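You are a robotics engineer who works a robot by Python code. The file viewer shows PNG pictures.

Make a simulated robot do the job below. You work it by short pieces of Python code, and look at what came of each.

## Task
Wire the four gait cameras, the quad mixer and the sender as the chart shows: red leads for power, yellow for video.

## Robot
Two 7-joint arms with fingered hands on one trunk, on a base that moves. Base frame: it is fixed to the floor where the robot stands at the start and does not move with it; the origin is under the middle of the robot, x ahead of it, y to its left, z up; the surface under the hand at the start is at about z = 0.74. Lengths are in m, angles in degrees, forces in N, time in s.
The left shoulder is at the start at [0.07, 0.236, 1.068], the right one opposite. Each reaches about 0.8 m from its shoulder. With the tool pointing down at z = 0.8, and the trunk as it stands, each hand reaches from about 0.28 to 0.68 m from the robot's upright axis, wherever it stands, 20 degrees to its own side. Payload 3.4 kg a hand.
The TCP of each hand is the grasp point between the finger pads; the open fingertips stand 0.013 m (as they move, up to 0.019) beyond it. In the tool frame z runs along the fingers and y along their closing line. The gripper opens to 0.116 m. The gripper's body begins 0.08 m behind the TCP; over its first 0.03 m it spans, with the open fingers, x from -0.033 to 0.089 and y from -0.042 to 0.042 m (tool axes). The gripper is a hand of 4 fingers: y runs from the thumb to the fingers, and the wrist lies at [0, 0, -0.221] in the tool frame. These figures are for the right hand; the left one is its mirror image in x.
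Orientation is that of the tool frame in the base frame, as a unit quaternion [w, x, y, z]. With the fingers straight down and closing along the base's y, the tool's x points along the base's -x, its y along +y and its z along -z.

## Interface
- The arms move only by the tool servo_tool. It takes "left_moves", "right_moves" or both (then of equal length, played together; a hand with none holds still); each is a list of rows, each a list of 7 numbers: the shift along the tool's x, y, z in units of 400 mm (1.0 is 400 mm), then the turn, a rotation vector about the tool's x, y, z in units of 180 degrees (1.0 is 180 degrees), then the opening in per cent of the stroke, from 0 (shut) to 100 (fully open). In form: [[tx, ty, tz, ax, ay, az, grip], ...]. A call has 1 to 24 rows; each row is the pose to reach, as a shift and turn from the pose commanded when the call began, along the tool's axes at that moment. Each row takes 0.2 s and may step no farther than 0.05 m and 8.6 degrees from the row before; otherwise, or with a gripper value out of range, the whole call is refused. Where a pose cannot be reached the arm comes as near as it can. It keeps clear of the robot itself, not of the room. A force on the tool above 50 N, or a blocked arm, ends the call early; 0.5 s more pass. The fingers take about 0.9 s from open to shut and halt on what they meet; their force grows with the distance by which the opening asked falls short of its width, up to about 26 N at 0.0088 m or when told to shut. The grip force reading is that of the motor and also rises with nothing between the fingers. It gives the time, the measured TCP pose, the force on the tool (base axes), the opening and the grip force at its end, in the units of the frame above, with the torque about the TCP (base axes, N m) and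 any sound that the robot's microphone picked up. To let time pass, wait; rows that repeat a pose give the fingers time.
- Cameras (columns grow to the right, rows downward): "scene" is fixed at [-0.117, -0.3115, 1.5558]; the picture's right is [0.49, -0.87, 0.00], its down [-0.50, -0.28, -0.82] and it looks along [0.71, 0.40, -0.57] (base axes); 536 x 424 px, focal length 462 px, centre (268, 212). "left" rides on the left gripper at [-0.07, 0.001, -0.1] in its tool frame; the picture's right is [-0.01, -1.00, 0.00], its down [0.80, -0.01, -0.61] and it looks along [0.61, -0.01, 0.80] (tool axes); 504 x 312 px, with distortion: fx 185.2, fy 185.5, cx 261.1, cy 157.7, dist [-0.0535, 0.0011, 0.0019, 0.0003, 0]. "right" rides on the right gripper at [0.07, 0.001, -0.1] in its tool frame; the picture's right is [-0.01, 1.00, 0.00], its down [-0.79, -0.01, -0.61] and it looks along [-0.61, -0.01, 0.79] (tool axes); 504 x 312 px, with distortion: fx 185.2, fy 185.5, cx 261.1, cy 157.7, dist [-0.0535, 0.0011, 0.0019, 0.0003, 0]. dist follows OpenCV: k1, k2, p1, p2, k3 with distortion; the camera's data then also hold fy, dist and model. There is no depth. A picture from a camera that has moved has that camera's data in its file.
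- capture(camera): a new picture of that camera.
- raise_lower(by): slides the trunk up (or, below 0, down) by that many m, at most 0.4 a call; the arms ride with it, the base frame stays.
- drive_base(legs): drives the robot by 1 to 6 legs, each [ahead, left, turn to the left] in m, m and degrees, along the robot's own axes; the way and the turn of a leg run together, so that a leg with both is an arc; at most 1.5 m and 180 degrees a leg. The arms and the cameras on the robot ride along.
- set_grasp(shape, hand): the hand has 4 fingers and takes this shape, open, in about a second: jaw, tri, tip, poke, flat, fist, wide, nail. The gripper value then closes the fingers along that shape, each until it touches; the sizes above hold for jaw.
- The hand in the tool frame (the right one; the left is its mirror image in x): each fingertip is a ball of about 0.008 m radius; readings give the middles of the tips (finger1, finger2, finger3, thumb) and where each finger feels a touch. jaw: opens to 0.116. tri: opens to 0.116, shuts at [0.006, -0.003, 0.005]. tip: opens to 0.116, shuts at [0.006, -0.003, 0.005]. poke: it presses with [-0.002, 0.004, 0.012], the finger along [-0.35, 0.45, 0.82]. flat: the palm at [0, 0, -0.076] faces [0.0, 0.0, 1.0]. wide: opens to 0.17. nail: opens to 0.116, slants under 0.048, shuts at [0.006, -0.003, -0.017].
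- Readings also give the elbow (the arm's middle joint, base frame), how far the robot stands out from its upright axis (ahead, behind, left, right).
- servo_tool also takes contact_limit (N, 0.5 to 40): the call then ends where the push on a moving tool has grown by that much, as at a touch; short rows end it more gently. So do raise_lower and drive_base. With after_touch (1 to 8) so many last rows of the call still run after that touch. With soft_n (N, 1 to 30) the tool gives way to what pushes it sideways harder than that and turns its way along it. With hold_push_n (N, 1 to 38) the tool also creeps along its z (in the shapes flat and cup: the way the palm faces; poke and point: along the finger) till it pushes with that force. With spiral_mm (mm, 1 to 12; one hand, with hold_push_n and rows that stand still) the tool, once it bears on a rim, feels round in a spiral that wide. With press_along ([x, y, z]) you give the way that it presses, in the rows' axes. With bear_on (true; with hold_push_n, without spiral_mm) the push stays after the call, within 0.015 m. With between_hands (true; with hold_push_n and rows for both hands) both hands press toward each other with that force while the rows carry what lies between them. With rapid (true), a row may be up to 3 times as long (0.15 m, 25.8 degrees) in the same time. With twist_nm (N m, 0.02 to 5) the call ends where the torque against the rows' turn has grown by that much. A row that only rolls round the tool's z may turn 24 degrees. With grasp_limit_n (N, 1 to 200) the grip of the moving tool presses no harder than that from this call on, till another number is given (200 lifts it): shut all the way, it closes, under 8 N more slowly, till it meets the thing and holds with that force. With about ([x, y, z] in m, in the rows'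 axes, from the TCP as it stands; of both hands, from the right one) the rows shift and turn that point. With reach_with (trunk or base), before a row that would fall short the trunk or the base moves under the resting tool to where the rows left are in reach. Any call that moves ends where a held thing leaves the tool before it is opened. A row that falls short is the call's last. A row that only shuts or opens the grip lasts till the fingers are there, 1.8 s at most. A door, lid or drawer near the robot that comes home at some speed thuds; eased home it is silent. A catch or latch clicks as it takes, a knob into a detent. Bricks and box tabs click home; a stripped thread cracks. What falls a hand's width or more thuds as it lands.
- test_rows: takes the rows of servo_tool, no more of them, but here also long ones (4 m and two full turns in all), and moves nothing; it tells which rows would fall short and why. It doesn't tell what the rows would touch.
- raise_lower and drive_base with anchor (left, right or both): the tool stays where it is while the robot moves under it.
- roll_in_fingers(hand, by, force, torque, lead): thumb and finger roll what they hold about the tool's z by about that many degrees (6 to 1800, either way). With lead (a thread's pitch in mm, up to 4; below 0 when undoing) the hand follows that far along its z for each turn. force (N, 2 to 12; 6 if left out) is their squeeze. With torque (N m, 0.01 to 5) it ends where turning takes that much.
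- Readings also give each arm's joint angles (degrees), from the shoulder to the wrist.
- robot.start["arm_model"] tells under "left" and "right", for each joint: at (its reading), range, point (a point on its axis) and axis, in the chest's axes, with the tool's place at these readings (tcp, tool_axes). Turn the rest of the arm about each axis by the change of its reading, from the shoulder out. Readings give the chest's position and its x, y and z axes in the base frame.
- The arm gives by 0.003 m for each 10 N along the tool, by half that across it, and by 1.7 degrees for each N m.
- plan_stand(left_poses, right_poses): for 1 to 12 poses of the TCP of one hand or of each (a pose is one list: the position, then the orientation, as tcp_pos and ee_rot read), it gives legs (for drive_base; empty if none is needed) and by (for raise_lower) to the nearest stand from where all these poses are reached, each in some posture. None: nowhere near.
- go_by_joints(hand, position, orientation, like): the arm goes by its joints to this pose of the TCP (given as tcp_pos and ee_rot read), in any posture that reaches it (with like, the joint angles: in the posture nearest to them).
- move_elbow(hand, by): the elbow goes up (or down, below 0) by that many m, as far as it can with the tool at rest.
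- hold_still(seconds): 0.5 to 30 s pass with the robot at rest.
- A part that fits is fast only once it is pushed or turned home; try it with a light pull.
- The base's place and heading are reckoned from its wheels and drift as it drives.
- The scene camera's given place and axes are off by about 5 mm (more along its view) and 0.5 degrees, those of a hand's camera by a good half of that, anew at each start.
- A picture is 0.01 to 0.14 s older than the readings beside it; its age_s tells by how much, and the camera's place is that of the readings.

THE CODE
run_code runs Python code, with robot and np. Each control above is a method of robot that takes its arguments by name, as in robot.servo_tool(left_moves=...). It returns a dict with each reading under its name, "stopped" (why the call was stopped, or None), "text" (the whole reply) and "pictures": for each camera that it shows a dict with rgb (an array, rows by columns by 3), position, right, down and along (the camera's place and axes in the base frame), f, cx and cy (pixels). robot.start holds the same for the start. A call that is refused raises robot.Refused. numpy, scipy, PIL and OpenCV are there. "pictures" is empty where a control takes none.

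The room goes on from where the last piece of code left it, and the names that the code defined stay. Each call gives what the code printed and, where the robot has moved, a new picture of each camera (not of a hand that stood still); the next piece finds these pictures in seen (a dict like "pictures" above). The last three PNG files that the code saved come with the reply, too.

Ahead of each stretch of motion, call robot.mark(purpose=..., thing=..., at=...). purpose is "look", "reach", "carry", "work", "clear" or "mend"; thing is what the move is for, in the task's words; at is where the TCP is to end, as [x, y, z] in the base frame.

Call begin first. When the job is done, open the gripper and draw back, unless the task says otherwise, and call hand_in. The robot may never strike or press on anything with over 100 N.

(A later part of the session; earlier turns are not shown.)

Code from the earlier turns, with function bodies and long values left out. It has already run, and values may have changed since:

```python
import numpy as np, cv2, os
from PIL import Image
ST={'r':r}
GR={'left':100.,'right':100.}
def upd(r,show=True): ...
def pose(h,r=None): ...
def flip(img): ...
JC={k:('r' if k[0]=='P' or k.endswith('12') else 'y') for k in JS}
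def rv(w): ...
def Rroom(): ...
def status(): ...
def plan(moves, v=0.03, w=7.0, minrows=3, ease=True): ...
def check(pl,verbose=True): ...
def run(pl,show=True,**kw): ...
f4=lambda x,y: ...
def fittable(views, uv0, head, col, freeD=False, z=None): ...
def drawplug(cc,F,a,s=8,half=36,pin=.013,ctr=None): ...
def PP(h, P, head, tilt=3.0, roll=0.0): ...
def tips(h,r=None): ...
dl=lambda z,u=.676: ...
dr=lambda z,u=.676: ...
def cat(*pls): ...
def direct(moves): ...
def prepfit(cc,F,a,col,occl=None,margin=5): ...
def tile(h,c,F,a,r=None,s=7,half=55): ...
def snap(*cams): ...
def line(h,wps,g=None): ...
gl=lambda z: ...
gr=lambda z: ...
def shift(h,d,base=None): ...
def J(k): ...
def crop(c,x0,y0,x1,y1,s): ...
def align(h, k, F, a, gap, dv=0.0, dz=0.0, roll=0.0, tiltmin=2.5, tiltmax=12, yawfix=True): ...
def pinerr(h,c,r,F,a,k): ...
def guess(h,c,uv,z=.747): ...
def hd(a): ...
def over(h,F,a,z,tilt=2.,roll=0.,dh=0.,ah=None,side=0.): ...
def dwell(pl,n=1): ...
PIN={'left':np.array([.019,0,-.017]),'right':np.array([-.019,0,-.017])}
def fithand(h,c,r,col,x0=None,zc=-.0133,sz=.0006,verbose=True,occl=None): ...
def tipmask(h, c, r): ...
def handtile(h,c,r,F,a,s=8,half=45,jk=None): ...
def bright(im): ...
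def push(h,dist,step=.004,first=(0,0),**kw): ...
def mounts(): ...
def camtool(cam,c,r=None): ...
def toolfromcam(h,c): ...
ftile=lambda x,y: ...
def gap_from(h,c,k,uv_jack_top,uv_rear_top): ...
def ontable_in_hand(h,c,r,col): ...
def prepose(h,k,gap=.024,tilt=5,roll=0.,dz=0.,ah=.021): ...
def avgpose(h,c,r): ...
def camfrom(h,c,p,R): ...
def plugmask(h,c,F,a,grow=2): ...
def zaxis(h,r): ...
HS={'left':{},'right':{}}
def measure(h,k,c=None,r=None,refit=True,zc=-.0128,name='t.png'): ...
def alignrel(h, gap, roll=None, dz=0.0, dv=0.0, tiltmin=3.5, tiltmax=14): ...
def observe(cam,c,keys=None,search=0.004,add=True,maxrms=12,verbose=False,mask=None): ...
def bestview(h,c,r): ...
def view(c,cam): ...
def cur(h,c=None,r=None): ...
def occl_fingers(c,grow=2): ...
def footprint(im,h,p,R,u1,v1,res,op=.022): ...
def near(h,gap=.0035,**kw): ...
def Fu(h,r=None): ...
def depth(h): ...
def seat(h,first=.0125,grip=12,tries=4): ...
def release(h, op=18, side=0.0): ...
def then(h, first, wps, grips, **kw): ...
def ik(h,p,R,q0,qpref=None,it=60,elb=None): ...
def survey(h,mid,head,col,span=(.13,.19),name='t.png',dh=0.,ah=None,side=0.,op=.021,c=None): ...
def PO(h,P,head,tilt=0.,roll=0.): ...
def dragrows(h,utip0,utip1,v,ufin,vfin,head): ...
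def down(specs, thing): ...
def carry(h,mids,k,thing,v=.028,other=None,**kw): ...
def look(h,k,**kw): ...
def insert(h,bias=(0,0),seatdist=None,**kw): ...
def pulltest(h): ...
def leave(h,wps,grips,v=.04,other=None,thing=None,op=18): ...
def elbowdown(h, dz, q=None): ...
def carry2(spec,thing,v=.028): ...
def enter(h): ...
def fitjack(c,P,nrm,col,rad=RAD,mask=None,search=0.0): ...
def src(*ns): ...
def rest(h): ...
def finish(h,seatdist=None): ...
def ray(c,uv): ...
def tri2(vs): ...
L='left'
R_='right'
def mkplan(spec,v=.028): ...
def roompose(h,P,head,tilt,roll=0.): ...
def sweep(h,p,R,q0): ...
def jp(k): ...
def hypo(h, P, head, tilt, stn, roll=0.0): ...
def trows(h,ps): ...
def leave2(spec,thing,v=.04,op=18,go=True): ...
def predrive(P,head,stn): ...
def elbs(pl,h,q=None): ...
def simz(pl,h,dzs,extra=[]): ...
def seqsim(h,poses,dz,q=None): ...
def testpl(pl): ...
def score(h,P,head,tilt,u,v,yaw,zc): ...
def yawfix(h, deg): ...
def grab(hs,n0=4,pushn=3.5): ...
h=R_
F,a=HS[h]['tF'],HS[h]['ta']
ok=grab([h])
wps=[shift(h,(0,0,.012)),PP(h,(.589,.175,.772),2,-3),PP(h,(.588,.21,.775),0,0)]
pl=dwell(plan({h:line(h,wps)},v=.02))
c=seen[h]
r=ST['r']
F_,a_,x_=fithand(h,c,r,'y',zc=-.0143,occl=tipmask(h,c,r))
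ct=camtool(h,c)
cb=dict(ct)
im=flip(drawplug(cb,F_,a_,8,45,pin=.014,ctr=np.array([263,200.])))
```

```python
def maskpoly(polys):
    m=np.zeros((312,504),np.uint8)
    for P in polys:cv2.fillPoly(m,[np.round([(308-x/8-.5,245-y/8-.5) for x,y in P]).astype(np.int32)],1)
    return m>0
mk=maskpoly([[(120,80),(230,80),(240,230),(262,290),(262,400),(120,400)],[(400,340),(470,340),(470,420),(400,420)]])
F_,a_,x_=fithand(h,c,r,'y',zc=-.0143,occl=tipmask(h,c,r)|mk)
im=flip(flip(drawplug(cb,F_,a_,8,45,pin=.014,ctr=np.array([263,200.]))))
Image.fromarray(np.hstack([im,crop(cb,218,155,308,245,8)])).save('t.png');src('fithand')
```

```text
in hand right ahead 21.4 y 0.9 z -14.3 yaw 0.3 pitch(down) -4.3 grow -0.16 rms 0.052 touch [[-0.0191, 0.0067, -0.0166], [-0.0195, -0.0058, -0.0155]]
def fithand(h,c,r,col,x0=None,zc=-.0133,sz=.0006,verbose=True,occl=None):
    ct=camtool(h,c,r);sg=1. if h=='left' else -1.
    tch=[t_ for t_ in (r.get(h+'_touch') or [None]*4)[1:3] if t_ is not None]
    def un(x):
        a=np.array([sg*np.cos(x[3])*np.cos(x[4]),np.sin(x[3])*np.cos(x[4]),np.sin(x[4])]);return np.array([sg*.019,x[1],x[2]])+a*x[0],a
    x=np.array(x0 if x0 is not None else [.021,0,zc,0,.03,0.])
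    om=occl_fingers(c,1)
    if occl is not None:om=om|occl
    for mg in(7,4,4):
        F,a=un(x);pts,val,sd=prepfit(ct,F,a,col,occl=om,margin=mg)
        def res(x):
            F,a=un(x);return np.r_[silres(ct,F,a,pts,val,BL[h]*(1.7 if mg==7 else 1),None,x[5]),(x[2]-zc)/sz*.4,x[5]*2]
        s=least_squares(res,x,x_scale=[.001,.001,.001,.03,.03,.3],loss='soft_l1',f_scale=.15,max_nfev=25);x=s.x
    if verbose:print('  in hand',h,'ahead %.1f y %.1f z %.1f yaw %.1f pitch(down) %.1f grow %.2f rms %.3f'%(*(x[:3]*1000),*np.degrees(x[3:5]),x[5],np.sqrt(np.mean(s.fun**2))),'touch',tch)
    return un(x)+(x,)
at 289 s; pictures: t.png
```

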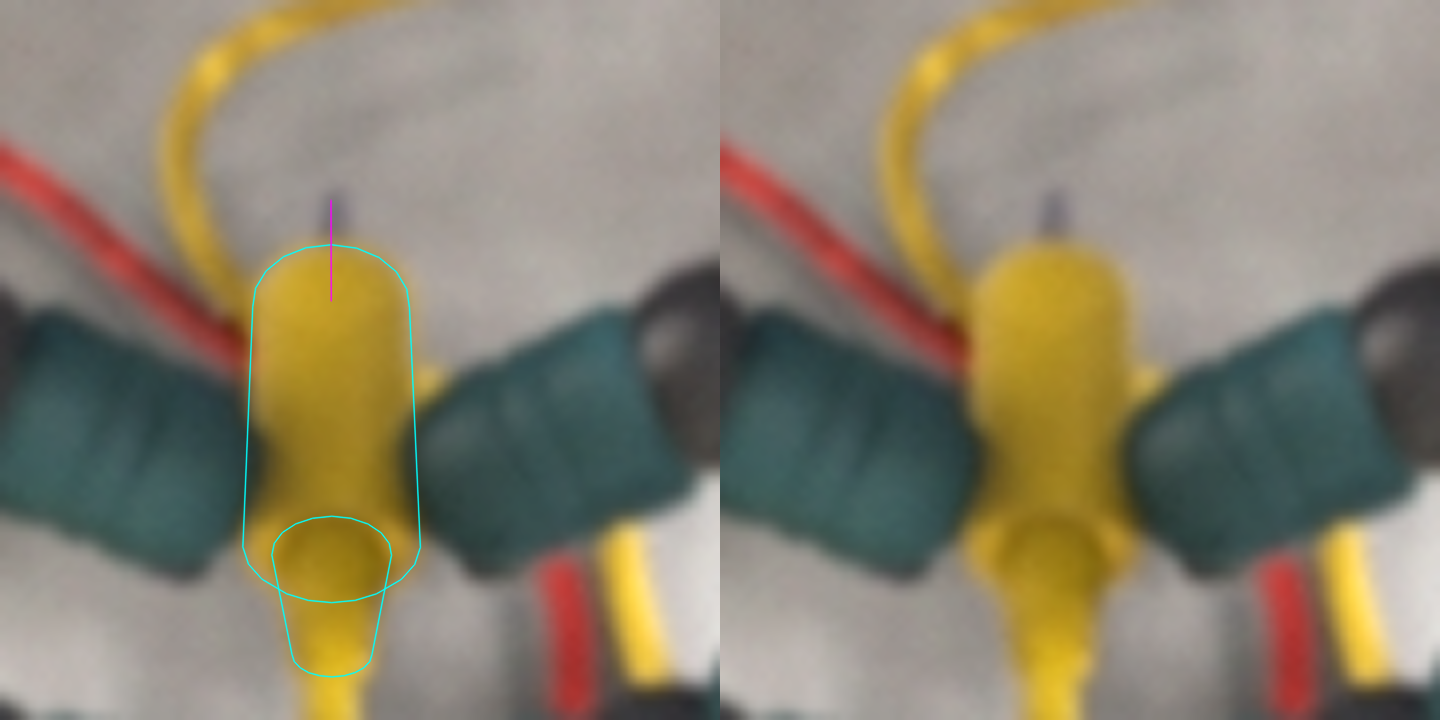

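```python
wps=[PP(h,(.65,.21,.782),0,1,-1.5),prepose(h,'M2',tilt=1.5,roll=-2.5,dz=-.0035)]
pl=dwell(plan({h:line(h,wps)},v=.026));assert check(pl) and testpl(pl)
HS[h]['roll']=-2.5
robot.mark(purpose="carry",thing="yellow lead to MIXER 2",at=[float(x) for x in wps[-1][0]]);run(pl)
```

```text
sim right 7 rows end q [ 28   5 -61  66  24 -80 -31] margins [ 82  28  81  55 140  30 141] err 0.0000 elbow v -0.07..-0.02 zmin 1.04
every row is in reach
t 291.2 stopped: None | base [0.3157, 0.1257, -3.3] chest [0.3173, 0.1297, 1.2979] {'right_touch': [None, [-0.0195, 0.007, -0.0157], [-0.0193, -0.0058, -0.0156], None], "right joints allow a turn about the tool's z of": [110.0, -160.0]}
  left uvz [0.3606 0.5535 0.7677] q [-64  39   8 121  29 -56  10] elb [0.129 0.576 1.185] F [0.3 0.7 0.5] open 0.0228 gf 0.0
  right uvz [0.6919 0.2084 0.7531] q [ 28   5 -61  67  24 -80 -30] elb [ 0.523 -0.027  1.063] F [ 0.4  0.3 -0.3] open 0.0 gf 4.6
  miss right [ 0.8 -1.6 -1.1] mm [-0.1 -0.2 -0.3]
at 291 s; pictures: scene, right
```

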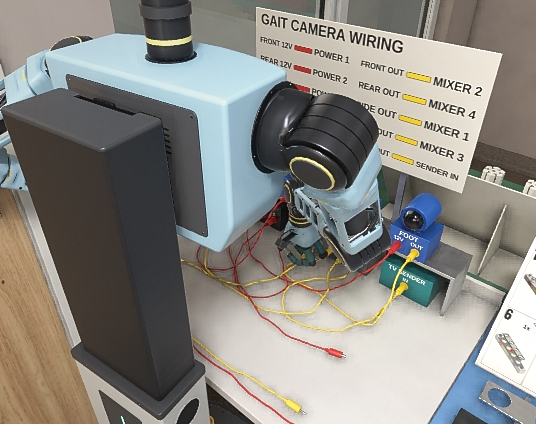

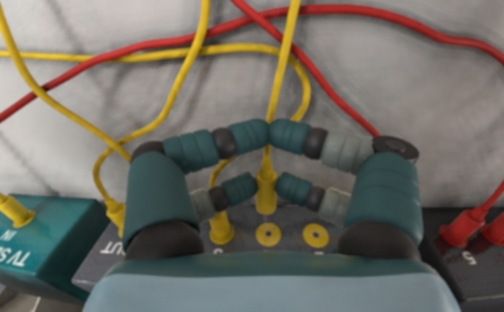

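```python
d=look(R_,'M2')
```

```text
in hand right ahead 21.2 y 0.8 z -14.2 yaw -0.5 pitch(down) -6.8 grow -0.14 rms 0.057 touch [[-0.0195, 0.007, -0.0157], [-0.0193, -0.0058, -0.0156]]
  axis z from touch -0.013567460317460311
  ring d [ 0.4 -0.2] amp 93 rms 0.3 rad 0.0111 n 38 | pin-jack mm [-24.1  -1.9   3.1] axis yaw -0.3 up 8.5
at 291 s; pictures: t.png
```

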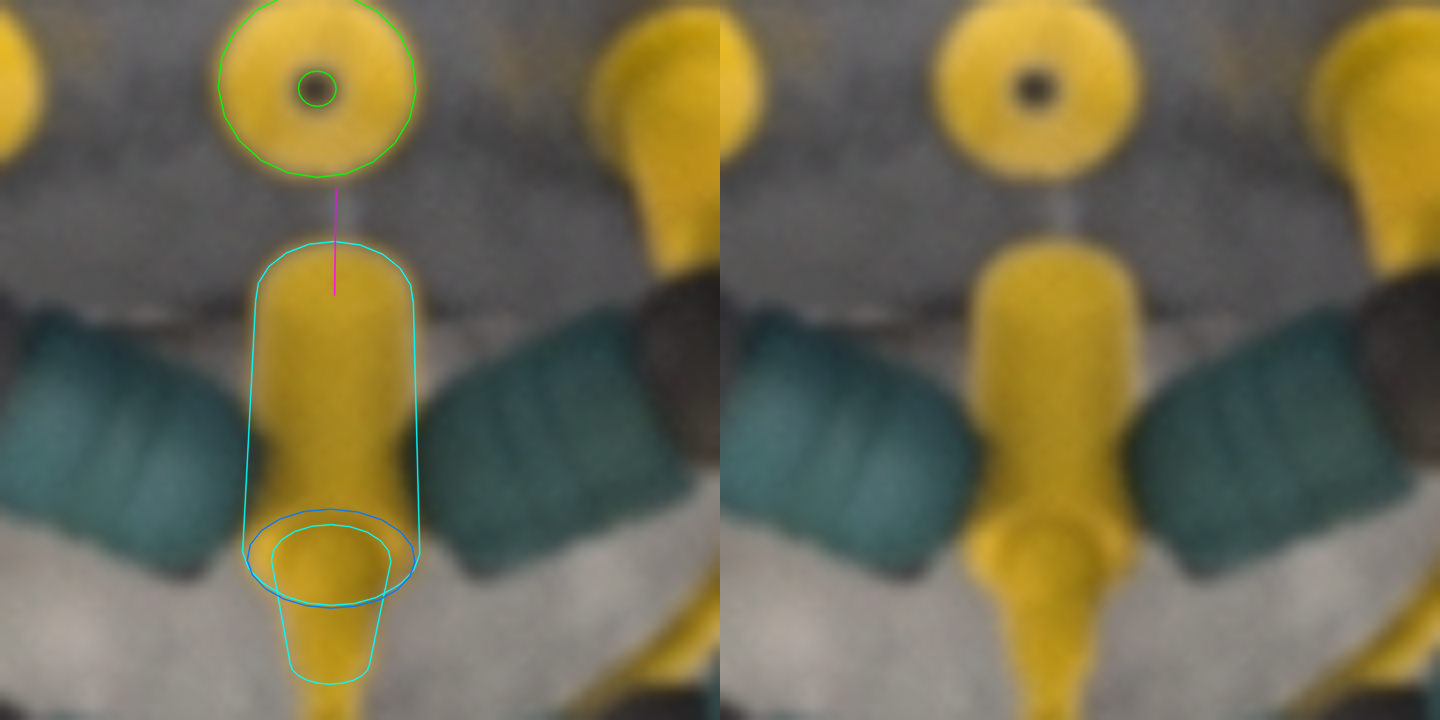

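```python
def about_pinch(h,base,d,dt):
    # shift the pinch by d (room) and add dt degrees of tilt about it
    p,R=base;P=p+R@PIN[h];ax=Rroom()@np.array([0,-1.,0]);Rn=rv(ax*np.radians(dt))@R;return P+Rroom()@np.array(d,float)-Rn@PIN[h],Rn
t_=about_pinch(h,PP(h,(.7,.2,.77),0,0),(0,0,0),4);print('tilt sign check',np.round(t_[1]-PP(h,(.7,.2,.77),0,4)[1],3).max())
# middle of the two pitch fits
S_=HS[h];x=S_['x'].copy();x[4]=np.radians(-5.6);x[0]=.0214;a=np.array([-np.cos(x[3])*np.cos(x[4]),np.sin(x[3])*np.cos(x[4]),np.sin(x[4])]);S_['a']=a;S_['F']=np.array([-.019,x[1],x[2]])+a*x[0]
yawfix(h,-.7)
near(h,gap=.0035,roll=-4.5,tiltmin=-1.5,tiltmax=-1.5);status()
d=measure(h,'M2',refit=False,name='a.png')
```

```text
tilt sign check 0.0
t 292.4 stopped: None | base [0.3157, 0.1257, -3.3] chest [0.3175, 0.1299, 1.2985] {'right_touch': [None, [-0.0193, 0.0076, -0.016], [-0.0187, -0.0058, -0.0162], None], "right joints allow a turn about the tool's z of": [110.0, -150.0]}
  left uvz [0.3609 0.5529 0.7678] q [-64  39   8 121  29 -56  11] elb [0.127 0.575 1.184] F [ 0.5  1.1 -0.8] open 0.0228 gf 0.1
  right uvz [0.7098 0.2097 0.7541] q [ 32   0 -59  56  28 -80 -36] elb [ 0.54  -0.002  1.074] F [-1.1  0.9  0.2] open 0.0 gf 5.1
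  ring d [2.  0.4] amp 54 rms 0.2 rad 0.0109 n 35 | pin-jack mm [-3.7  0.  -1.1] axis yaw 0.3 up 3.7
at 292 s; pictures: scene, right, a.png
```

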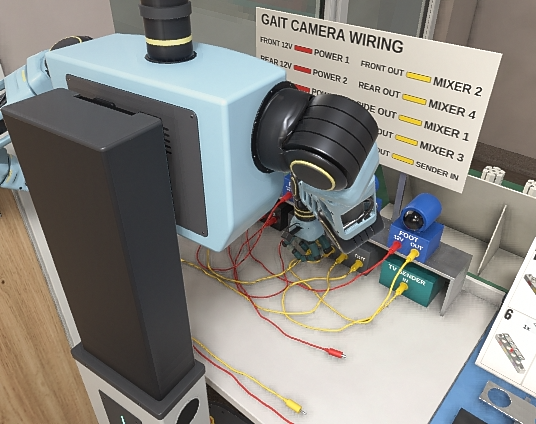

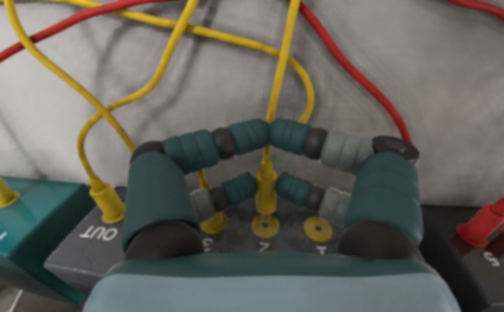

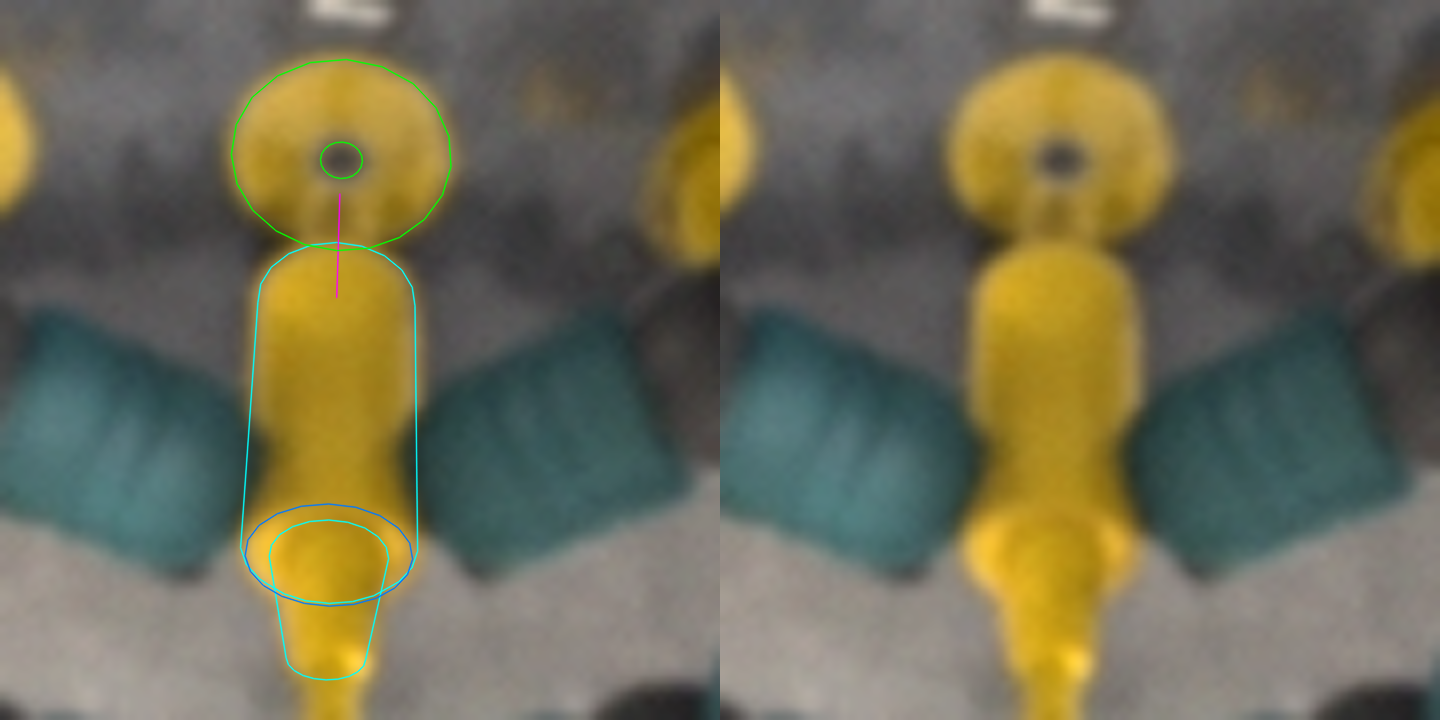

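```python
S_=HS[h];d=S_['d'];b0=pose(h);S_['p0']=b0[0]
robot.mark(purpose="work",thing="push the plug into MIXER 2",at=[float(x) for x in shift(h,(-d[0]+.014,0,0))[0]])
seq=[(.001,0,0),(-d[0]-.0005,0,0),(-d[0]+.002,0,0),(-d[0]+.005,.0003,.4),(-d[0]+.0075,.0009,1.2)]
r=run(direct({h:line(h,[about_pinch(h,b0,(x,-d[1],-d[2]+z),t) for x,z,t in seq])}),show=False,contact_limit=8)
print('depth %.1f'%(depth(h)*1000),np.round(np.array(r[h+'_contact_force'])@Rroom(),1),r[h+'_moment'],r['stopped'],r.get('heard'))
c=robot.capture(camera=h)['pictures'][h]
Image.fromarray(np.hstack([bright(crop(S_['c'],218,155,308,245,8)),bright(crop(c,218,155,308,245,8))])).save('t.png')
```

```text
depth 7.5 [-4.2 -0.9 -0.4] [-0.01, -0.05, -0.02] None None
at 294 s; pictures: scene, right, t.png
```

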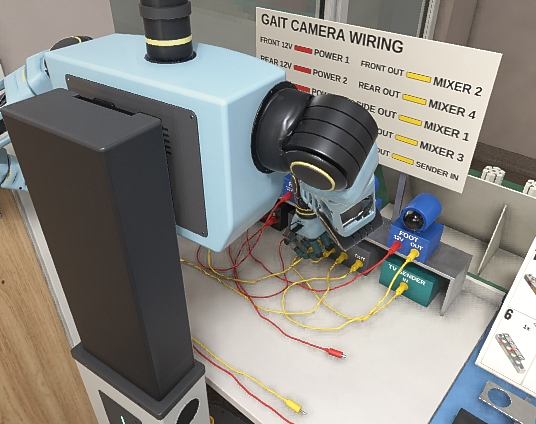

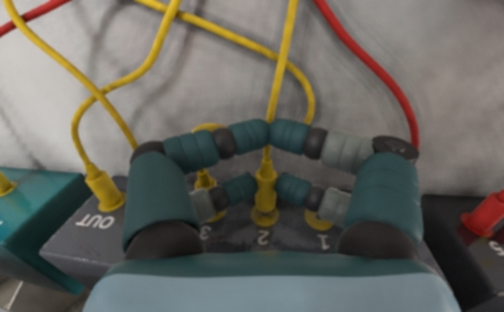

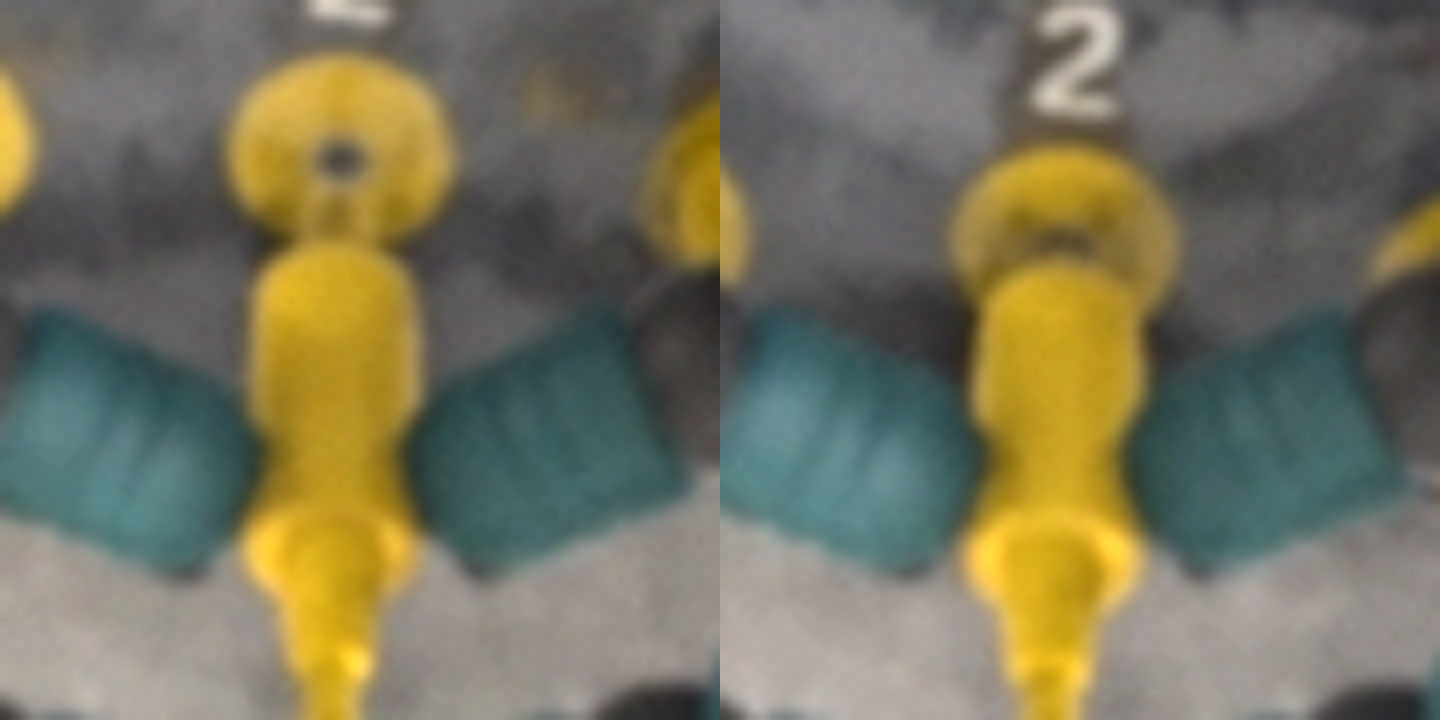

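```python
b0=pose(h);dist=.014-depth(h)+.0058
r=run(direct({h:line(h,[about_pinch(h,b0,(dist*f,0,.0004*g_),2.6*g_) for f,g_ in[(.2,.45),(.45,.9),(.72,1),(1,1)]])}),show=False,contact_limit=17,grasp_limit_n=12)
print('depth %.1f'%(depth(h)*1000),np.round(np.array(r[h+'_contact_force'])@Rroom(),1),r[h+'_moment'],r['stopped'],r.get('heard'))
if not r.get('heard') and not r['stopped']:r=seat(h,first=.003,tries=2)
c=robot.capture(camera=h)['pictures'][h];Image.fromarray(bright(crop(c,218,155,308,245,6))).save('t.png')
if r.get('heard'):print(pulltest(h))
status()
```

```text
depth 16.7 [-10.9  -0.    1. ] [-0.04, -0.22, 0.03] None snap
  pull 5.8 mm -> 0.4 N None
  pull 6.9 mm -> 5.2 N None
True
t 297.1 stopped: None | base [0.3158, 0.1257, -3.3] chest [0.3177, 0.1281, 1.2979] {'right_touch': [None, [-0.0183, 0.0062, -0.0168], [-0.0196, -0.0067, -0.0171], None], "right joints allow a turn about the tool's z of": [120.0, -150.0]}
  left uvz [0.3612 0.5532 0.7683] q [-64  39   8 121  29 -56  10] elb [0.124 0.573 1.182] F [-0.3 -0.7  0.4] open 0.0228 gf 0.1
  right uvz [0.7298 0.2099 0.7559] q [ 34   0 -60  55  25 -78 -36] elb [ 0.542 -0.     1.079] F [5.2 0.5 1.3] open 0.0 gf 11.8
at 297 s; pictures: scene, right, t.png
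```

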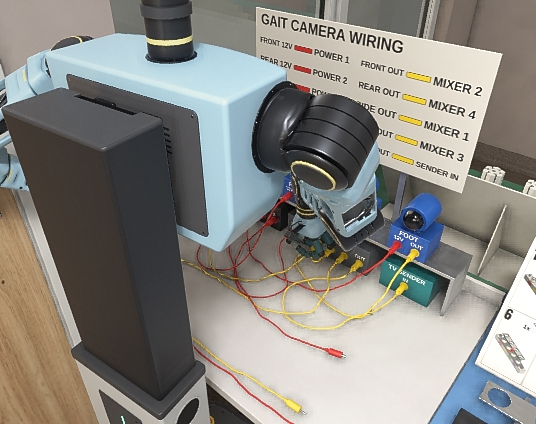

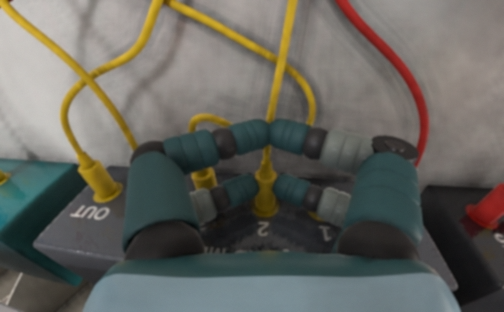

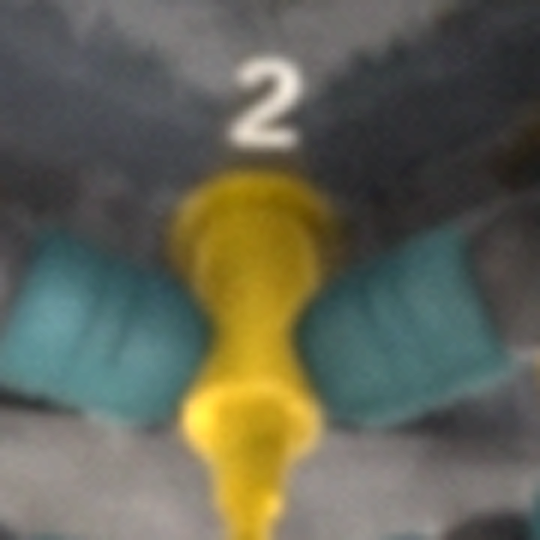

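```python
sc=seen['scene'];F2,a2=fittable([('scene',sc)],guess('scene',sc,(296,406))[:2],-87,'y')
wr=[PP(R_,(.712,.208,.815),-2,3,-2),PP(R_,(.615,.15,.828),-22,2),PP(R_,(.485,.05,.815),-62,0),PP(R_,(.364,-.02,.786),-86,0)]
pl=then(R_,release(R_,18),wr,[20]*4,v=.04);assert check(pl) and testpl(pl)
leave(R_,wr,[20]*4,thing='the yellow lead for SIDE OUT')
```

```text
plug mid (0.3591, -0.0304) head -86.3 grow 0.13 rms 0.046 []
  sim right 18 rows end q [-48  47 -41 127  -8 -64  65] margins [ 18  22  87  15 139  22 107] err 0.0000 elbow v -0.25..0.01 zmin 1.04
every row is in reach
  sim right 18 rows end q [-48  47 -41 127  -8 -64  65] margins [ 18  22  87  15 139  22 107] err 0.0000 elbow v -0.25..0.01 zmin 1.04
t 301.9 stopped: None | base [0.3157, 0.1257, -3.3] chest [0.3146, 0.1278, 1.2982] {"right joints allow a turn about the tool's z of": [140.0, -300.0]}
  left uvz [0.3609 0.552  0.7684] q [-64  39   8 120  29 -56  10] elb [0.124 0.573 1.182] F [-0.1 -0.4 -1.2] open 0.0228 gf 0.1
  right uvz [0.3615 0.0002 0.7666] q [-48  46 -41 126  -9 -63  66] elb [ 0.273 -0.245  1.148] F [ 0.1 -1.   0. ] open 0.0236 gf 0.1
  miss right [-1.2  1.2 -2.4] mm [ 0.2 -0.5 -0.1]
at 302 s; pictures: scene, right
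```

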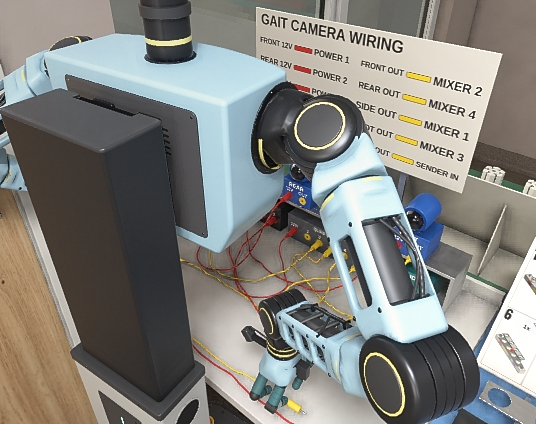

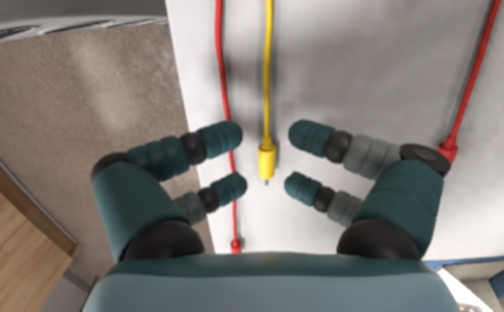

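```python
cr=robot.capture(camera='right')['pictures']['right'];cl=robot.capture(camera='left')['pictures']['left']
F,a=survey('right',guess('right',cur('right',cr),(267,161))[:2],-86,'y',c=cr,name='t.png',span=(.08,.11))
F,a=survey('left',guess('left',cur('left',cl),(262,162))[:2],90,'y',c=cl,name='s.png',span=(.08,.11))
```

```text
plug mid (0.3652, -0.0258) head -86.9 grow -0.16 rms 0.080 []
  plug mid (0.3613, 0.5795) head 90.0 grow -0.14 rms 0.080 []
at 302 s; pictures: t.png, s.png
```

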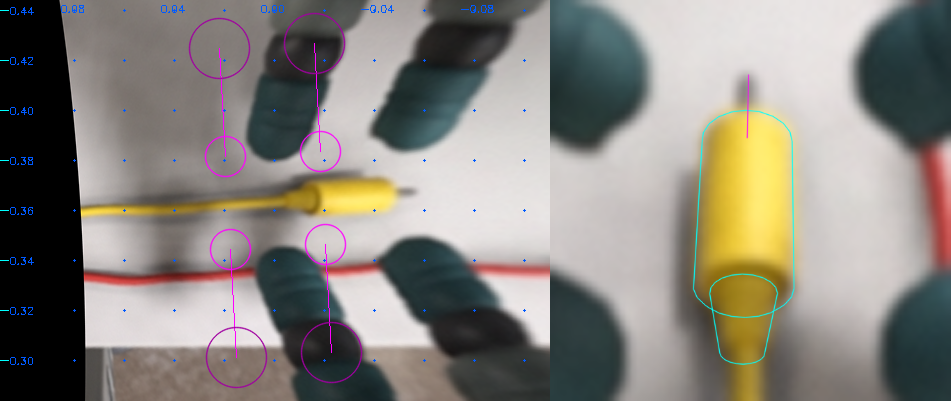

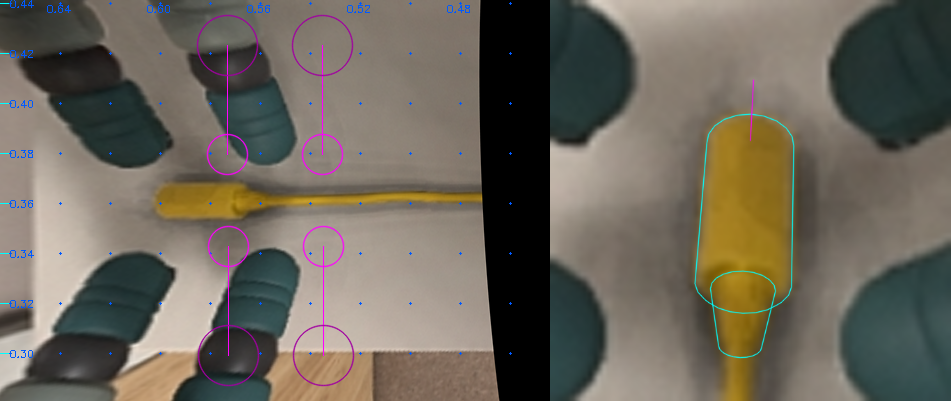

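```python
def down(specs,thing,zend=.7515):
    mv={}
    for h,s in specs.items():
        F,a=HS[h]['tF'],HS[h]['ta'];kw={k:v for k,v in s.items() if k in('dh','ah','side')};z0=tips(h)[1:3,2].mean();op=s.get('op',19)
        mv[h]=([over(h,F,a,min(.771,max(z0-.006,.764)),s.get('tilt',0),**kw),over(h,F,a,zend,s.get('tilt',0),**kw)],[op,op])
    pl=plan(mv,v=.018);ok=check(pl,False);assert ok
    robot.mark(purpose="reach",thing=thing,at=[float(x) for x in pl[h][0][-1][0]]);return run(pl,show=False)
down({L:dict(op=19),R_:dict(op=19,side=.0018)},'yellow lead for MIXER 1 and SIDE OUT, both plugs')
ok=grab([L,R_]);print(ok)
midsL=[PP(L,(0.41,0.545,0.795),86,0),PP(L,(0.48,0.455,0.825),66,0),PP(L,(0.52,0.33,0.835),32,1),PP(L,(0.59,0.243,0.822),6,2),PP(L,(0.675,0.243,0.795),0,4,-1.5)]
wl=[shift(L,(0.002,-.002,.014))]+midsL+[prepose(L,'M1',tilt=4,dz=-.002,roll=-1.5)]
pl=dwell(plan({L:line(L,wl)},v=.028));print(check(pl));print(elbs(pl,L)[::3]);testpl(pl)
testpl({L:(list(pl[L][0])[4:]+[PP(L,(.752,.2514,.775),0,3.5,-1.5)],[0]*(len(pl[L][0])-3))})
```

```text
left tips z [0.7498 0.749  0.7491 0.7495] y [ 0.0084  0.0135 -0.013  -0.007 ] ysum 26.5 F [0.3, -1.6, 2.0] gf 4.8 open 0.0029 zaxis -0.016338114754098354 [[-0.0196, 0.0031, -0.0119], [0.0188, 0.0067, -0.0174], [0.0185, -0.0076, -0.0168], [-0.0192, -0.002, -0.0106]] None 306.3
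  right tips z [0.7497 0.7501 0.7504 0.7495] y [ 0.007   0.0132 -0.0126 -0.007 ] ysum 25.8 F [1.4, 0.1, 2.9] gf 5.2 open 0.0019 zaxis -0.016374803149606296 [[0.0173, 0.0037, -0.0105], [-0.0184, 0.0054, -0.0176], [-0.0191, -0.0077, -0.0168], [0.0178, -0.0021, -0.0112]] None 306.3
True
  sim left 23 rows end q [ 23   4 -54  69  20 -76 -50] margins [  7  27  90  17 136  20 122] err 0.0000 elbow v 0.44..0.58 zmin 1.03
True
[[0.132 0.572 1.164]
 [0.158 0.583 1.145]
 [0.202 0.579 1.106]
 [0.242 0.558 1.073]
 [0.288 0.525 1.046]
 [0.357 0.478 1.032]
 [0.405 0.459 1.04 ]
 [0.443 0.436 1.053]]
every row is in reach
every row is in reach
at 306 s; pictures: scene, right, left
```

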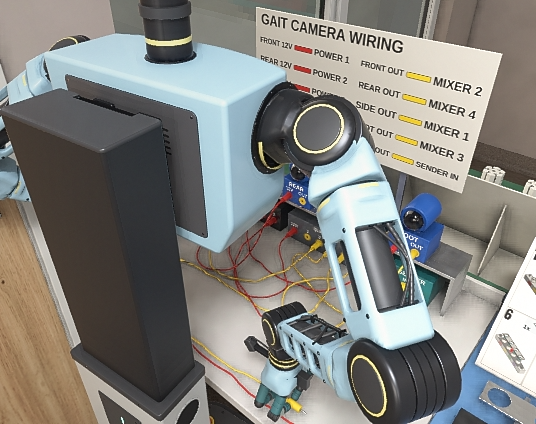

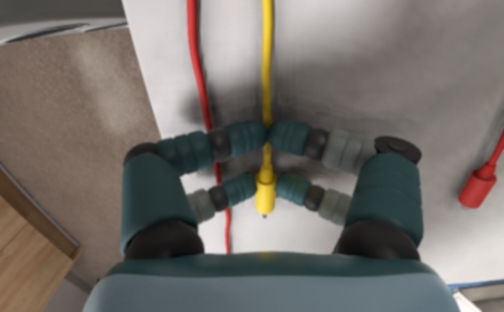

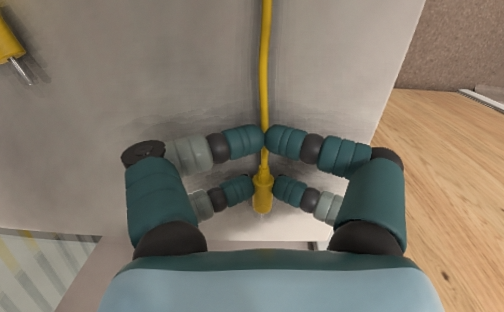

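```python
wl=[shift(L,(0.003,-.001,.014)),PP(L,(0.42,0.563,0.79),87,0),PP(L,(0.49,0.52,0.815),74,0),PP(L,(0.525,0.42,0.832),52,0),PP(L,(0.54,0.315,0.835),28,1),PP(L,(0.60,0.243,0.822),6,2),PP(L,(0.677,0.243,0.795),0,4,-1.5),prepose(L,'M1',tilt=4,dz=-.002,roll=-1.5)]
wr=[shift(R_,(0.003,.001,.012)),PP(R_,(0.42,-0.016,0.768),-85,0),PP(R_,(0.452,-0.018,0.768),-78,0)]
pL=dwell(plan({L:line(L,wl)},v=.03));n_=len(pL[L][0]);pR=plan({R_:line(R_,wr)},v=.028,minrows=7);pR=dwell(pR,n_-len(pR[R_][0]));pl={**pL,**pR}
ok=check(pl);e=elbs(pl,L);print(e[:12:2]);print([round(float(np.linalg.norm(a_[0]-b_[0])),3) for a_,b_ in zip(pl[L][0],pl[R_][0])],np.linalg.norm(pose(L)[0]-pose(R_)[0]))
```

```text
sim left 22 rows end q [ 24   5 -56  69  22 -76 -49] margins [  7  28  88  21 134  20 123] err 0.0000 elbow v 0.44..0.60 zmin 1.03
  sim right 22 rows end q [-32  45 -40 121   8 -68  50] margins [ 21  66 106  22 156  47 108] err 0.0000 elbow v -0.24..-0.23 zmin 1.11
[[0.133 0.573 1.164]
 [0.158 0.587 1.149]
 [0.196 0.596 1.125]
 [0.224 0.593 1.105]
 [0.254 0.576 1.08 ]
 [0.281 0.552 1.059]]
[0.554, 0.55, 0.544, 0.534, 0.52, 0.503, 0.48, 0.454, 0.427, 0.4, 0.373, 0.346, 0.322, 0.301, 0.285, 0.279, 0.286, 0.301, 0.32, 0.339, 0.349, 0.349] 0.5557483783152228
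at 306 s; pictures: none, as the robot has not moved
```

```python
wl[1]=PP(L,(0.42,0.552,0.788),87,0);wl[2]=PP(L,(0.488,0.497,0.812),74,0);wl[3]=PP(L,(0.525,0.41,0.832),52,0)
pL=dwell(plan({L:line(L,wl)},v=.03));n_=len(pL[L][0]);pR=plan({R_:line(R_,wr)},v=.028,minrows=7);pR=dwell(pR,n_-len(pR[R_][0]));pl={**pL,**pR}
assert check(pl) and testpl(pl)
HS[L]['roll']=-1.5
robot.mark(purpose="carry",thing="yellow lead to MIXER 1",at=[float(x) for x in wl[-1][0]]);run(pl)
```

```text
sim left 22 rows end q [ 24   5 -55  69  21 -76 -49] margins [  7  28  89  21 136  20 123] err 0.0000 elbow v 0.44..0.59 zmin 1.03
  sim right 22 rows end q [-32  45 -40 121   8 -68  50] margins [ 21  66 106  22 156  47 108] err 0.0000 elbow v -0.24..-0.23 zmin 1.11
every row is in reach
t 311.9 stopped: None | base [0.3157, 0.1257, -3.3] chest [0.3178, 0.1257, 1.2982] {'left_touch': [None, [0.0188, 0.0069, -0.0159], [0.0195, -0.0059, -0.0171], None], 'right_touch': [None, [-0.0182, 0.0065, -0.0164], [-0.0182, -0.0069, -0.0162], None], "left joints allow a turn about the tool's z of": [140.0, -100.0], "right joints allow a turn about the tool's z of": [150.0, -290.0]}
  left uvz [0.6902 0.2501 0.7532] q [ 24   5 -56  70  21 -76 -49] elb [0.444 0.443 1.054] F [ 0.4 -0.3 -0.6] open 0.0018 gf 5.5
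  right uvz [ 0.4472 -0.0006  0.7491] q [-33  44 -40 120   7 -68  50] elb [ 0.315 -0.234  1.113] F [-0.4  0.4  0.7] open 0.0018 gf 4.7
  miss left [-1.6 -0.1 -1.7] mm [ 0.2  0.1 -0.4]
  miss right [-0.8 -1.2 -1.9] mm [-0.3  0.  -0.4]
at 312 s; pictures: scene, right, left
```

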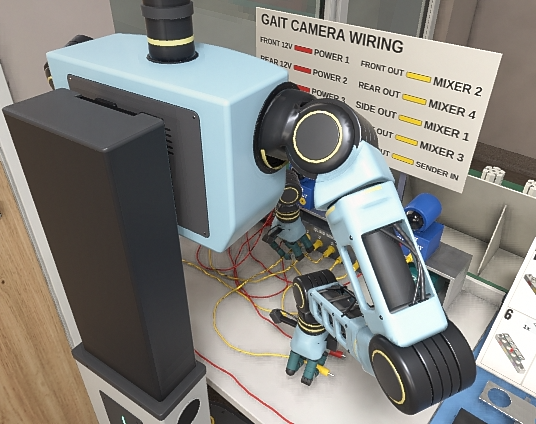

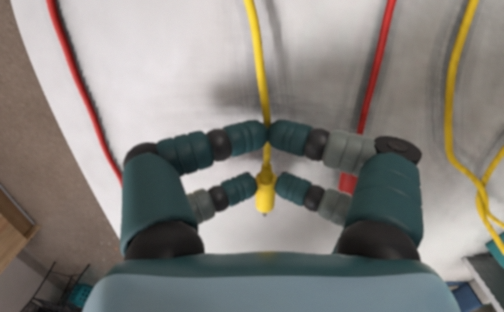

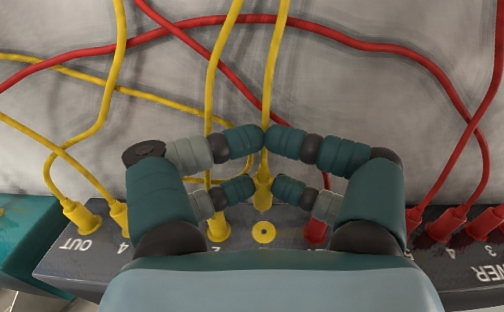

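```python
d=look(L,'M1')
```

```text
in hand left ahead 21.4 y -0.4 z -14.2 yaw -0.1 pitch(down) 4.2 grow -0.08 rms 0.085 touch [[0.0188, 0.0069, -0.0159], [0.0195, -0.0059, -0.0171]]
  axis z from touch -0.01507777777777778
  ring d [0.8 0.1] amp 122 rms 0.3 rad 0.0110 n 42 | pin-jack mm [-24.6  -1.6  -2.7] axis yaw -0.3 up -0.3
at 312 s; pictures: t.png
```

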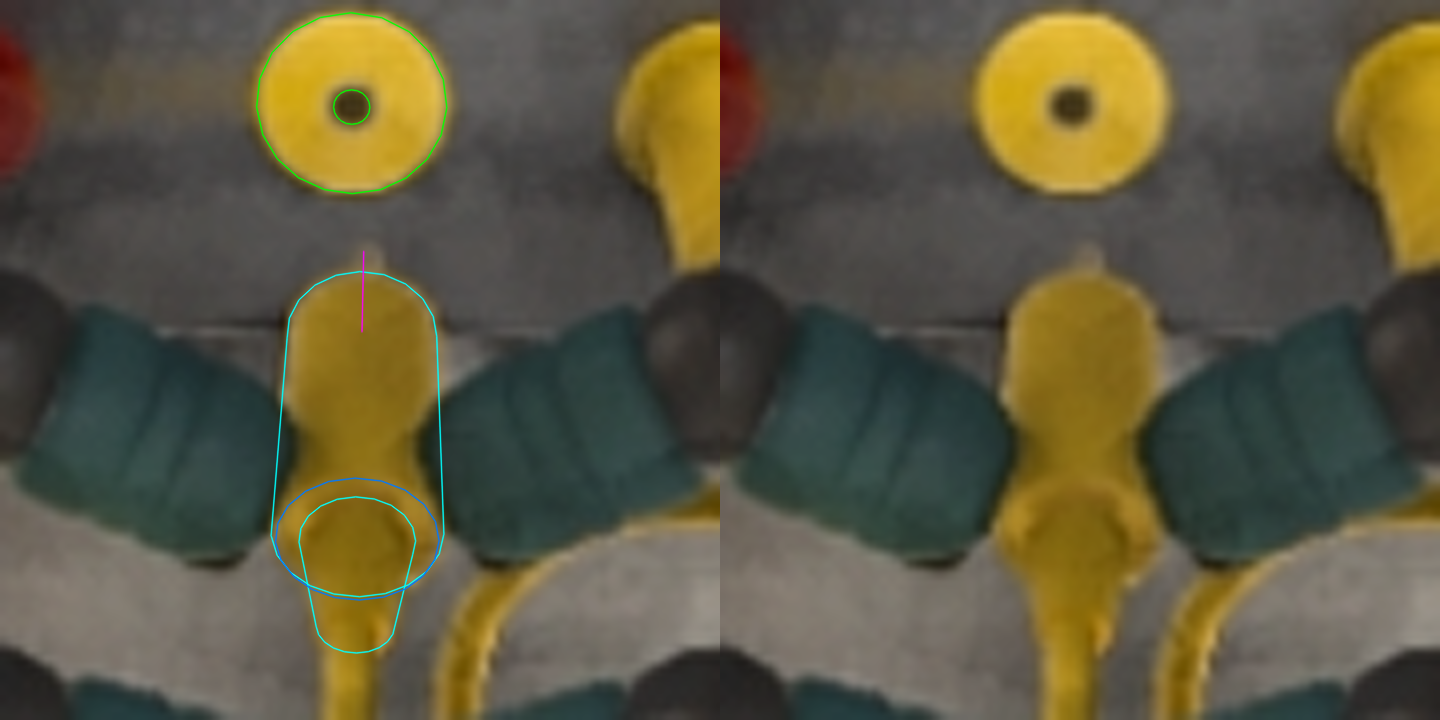

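```python
yawfix(L,-.9)
def finish(h,seatdist=None):
    k=HS[h]['k'];r=enter(h);dp=depth(h)
    if dp<(.003 if JC[k]=='y' else .0022) or Fu(h)<-6.8:print('did not enter');return False
    return rest(h)
ok=insert('left',bias=(.0001,0));print(ok);status()
```

```text
ring d [ 0.9 -0.3] amp 65 rms 0.3 rad 0.0109 n 32 | pin-jack mm [-5.2  0.1  0.4] axis yaw -0.0 up -0.1
  enter: depth 7.8 F [-2.7 -0.1  0.4] gf 4.9  None
  went [ 8.3 -1.  -0.5] F [-11.8   0.7   1.8] M [-0.05, -0.19, 0.0] gf 11.7 |  {'left_touch': [None, [0.0178, 0.0065, -0.0162], [0.0193, -0.0063, -0.0171], None], 'right_touch': [None, [-0.0185, 0.0068, -0.0146], [-0.0192, -0.0071, -0.0156], None], 'heard': 'snap'}
  seat: depth 16.2
  pull 6.2 mm -> -0.4 N None
  pull 7.7 mm -> 3.7 N None
True
t 317.3 stopped: None | base [0.3159, 0.1257, -3.3] chest [0.3179, 0.1264, 1.2986] {'left_touch': [None, [0.0189, 0.0079, -0.0168], [0.0185, -0.0064, -0.0172], None], 'right_touch': [None, [-0.0179, 0.0076, -0.0161], [-0.0189, -0.0063, -0.016], None], "left joints allow a turn about the tool's z of": [140.0, -80.0]}
  left uvz [0.7294 0.2503 0.7559] q [ 29   1 -54  59  23 -73 -52] elb [0.471 0.424 1.068] F [3.7 0.4 1.6] open 0.0011 gf 11.8
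  right uvz [ 0.4484 -0.0001  0.7493] q [-33  44 -40 121   7 -68  50] elb [ 0.315 -0.234  1.113] F [-0.8  0.9 -0.8] open 0.0018 gf 5.0
at 317 s; pictures: scene, left, a.png
```

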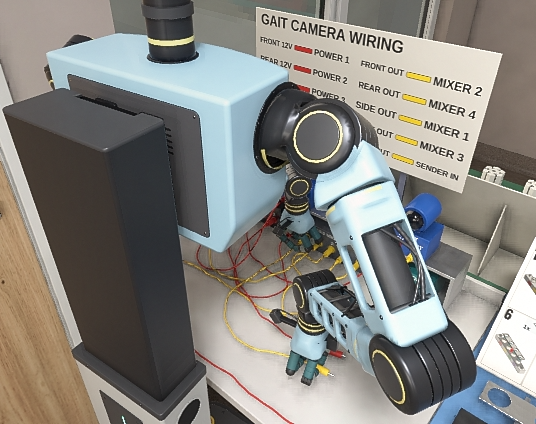

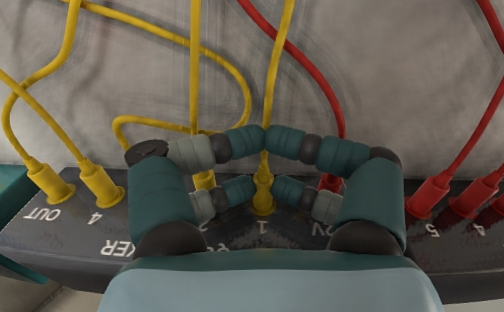

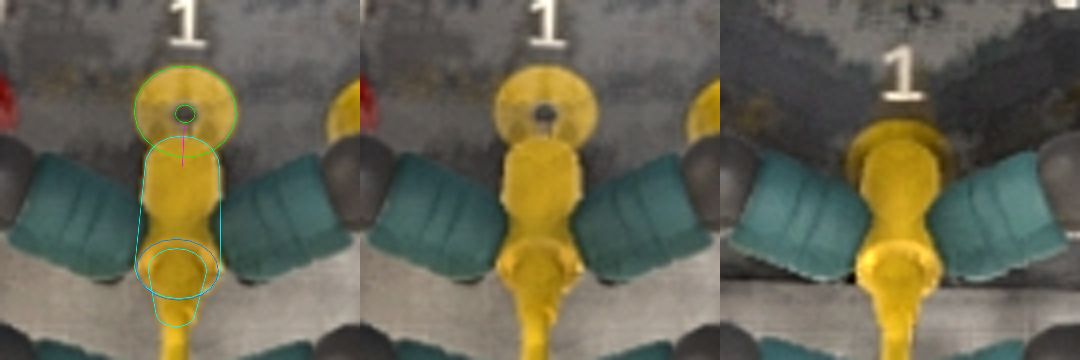

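```python
wl=[PP(L,(.712,.241,.803),0,3,-1),PP(L,(.615,.24,.82),8,2),PP(L,(.53,.32,.836),45,1),PP(L,(.495,.42,.815),90,0),PP(L,(.487,.468,.787),104,0)]
wr=[PP(R_,(.49,-.003,.812),-66,0),PP(R_,(.56,.045,.862),-36,1),PP(R_,(.63,.098,.884),-8,3),PP(R_,(.68,.112,.884),0,4),prepose(R_,'SO',tilt=4,dz=-.001)]
pL=then(L,release(L,17),wl,[20]*5,v=.04);pR=dwell(plan({R_:line(R_,wr)},v=.028))
def pad(pl,n):return {h:([pose(h)]*n+list(ps),np.r_[[GR[h]]*n,g]) for h,(ps,g) in pl.items()}
print(len(pL[L][0]),len(pR[R_][0]))
pR=pad(pR,6);n_=max(len(pL[L][0]),len(pR[R_][0]));pl={**dwell(pL,n_-len(pL[L][0])),**dwell(pR,n_-len(pR[R_][0]))}
ok=check(pl);print(elbs(pl,L)[-1]);print([round(float(np.linalg.norm(a_[0]-b_[0])),2) for a_,b_ in zip(pl[L][0],pl[R_][0])])
assert ok and testpl(pl)
HS[R_]['roll']=0.
robot.mark(purpose="carry",thing="yellow lead to SIDE OUT",at=[float(x) for x in wr[-1][0]]);run(pl)
```

```text
22 16
  sim left 22 rows end q [-30  27 -14 117  15 -80  31] margins [ 36  23  89  21 141  20 120] err 0.0000 elbow v 0.42..0.53 zmin 1.03
  sim right 22 rows end q [ 24  29 -53 105  33 -94 -29] margins [ 34  52  93  14 131  18 122] err 0.0000 elbow v -0.24..-0.14 zmin 1.07
[0.208 0.526 1.072]
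[0.38, 0.38, 0.38, 0.37, 0.36, 0.32, 0.29, 0.26, 0.25, 0.24, 0.24, 0.25, 0.25, 0.26, 0.27, 0.27, 0.29, 0.3, 0.33, 0.36, 0.39, 0.4]
every row is in reach
t 323.0 stopped: None | base [0.3157, 0.1257, -3.3] chest [0.3162, 0.1266, 1.298] {'right_touch': [None, [-0.0178, 0.007, -0.0161], [-0.0192, -0.0076, -0.0158], None], "left joints allow a turn about the tool's z of": [250.0, -90.0], "right joints allow a turn about the tool's z of": [180.0, -160.0]}
  left uvz [0.4886 0.4495 0.7702] q [-32  26 -13 118  14 -80  30] elb [0.2   0.519 1.072] F [-0.5  0.7 -0.3] open 0.0226 gf 0.0
  right uvz [0.6905 0.1158 0.8661] q [ 24  29 -53 106  33 -94 -29] elb [ 0.515 -0.146  1.081] F [-0.2  0.7 -0.2] open 0.0017 gf 4.7
  miss left [-3.  -0.   0.2] mm [ 0.1 -0.1  0. ]
  miss right [-1.3  1.7  2. ] mm [-0.1  0.1 -0.1]
at 323 s; pictures: scene, right, left
```

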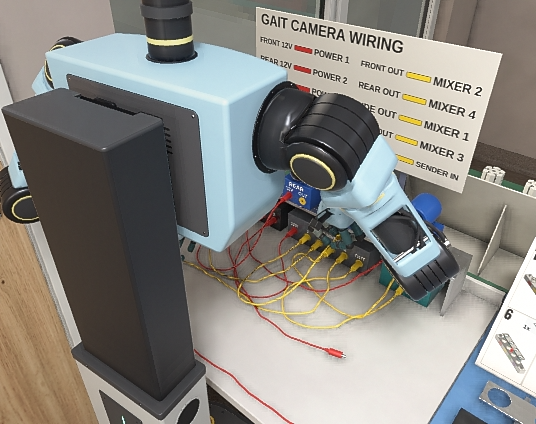

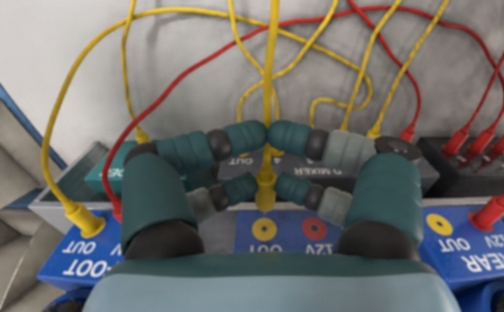

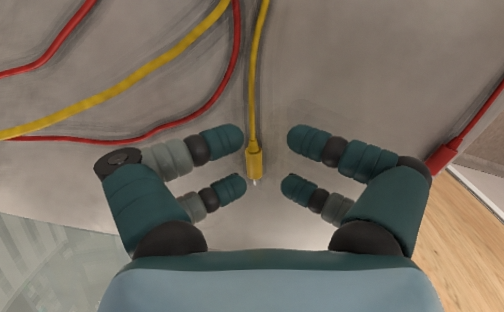

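```python
d=look(R_,'SO')
```

```text
in hand right ahead 22.3 y 0.9 z -14.2 yaw -1.2 pitch(down) 6.8 grow -0.06 rms 0.071 touch [[-0.0178, 0.007, -0.0161], [-0.0192, -0.0076, -0.0158]]
  axis z from touch -0.013582432432432429
  ring d [0.9 1.3] amp 125 rms 0.2 rad 0.0109 n 40 | pin-jack mm [-24.4   0.7  -1.3] axis yaw -1.5 up -2.9
at 323 s; pictures: t.png
```

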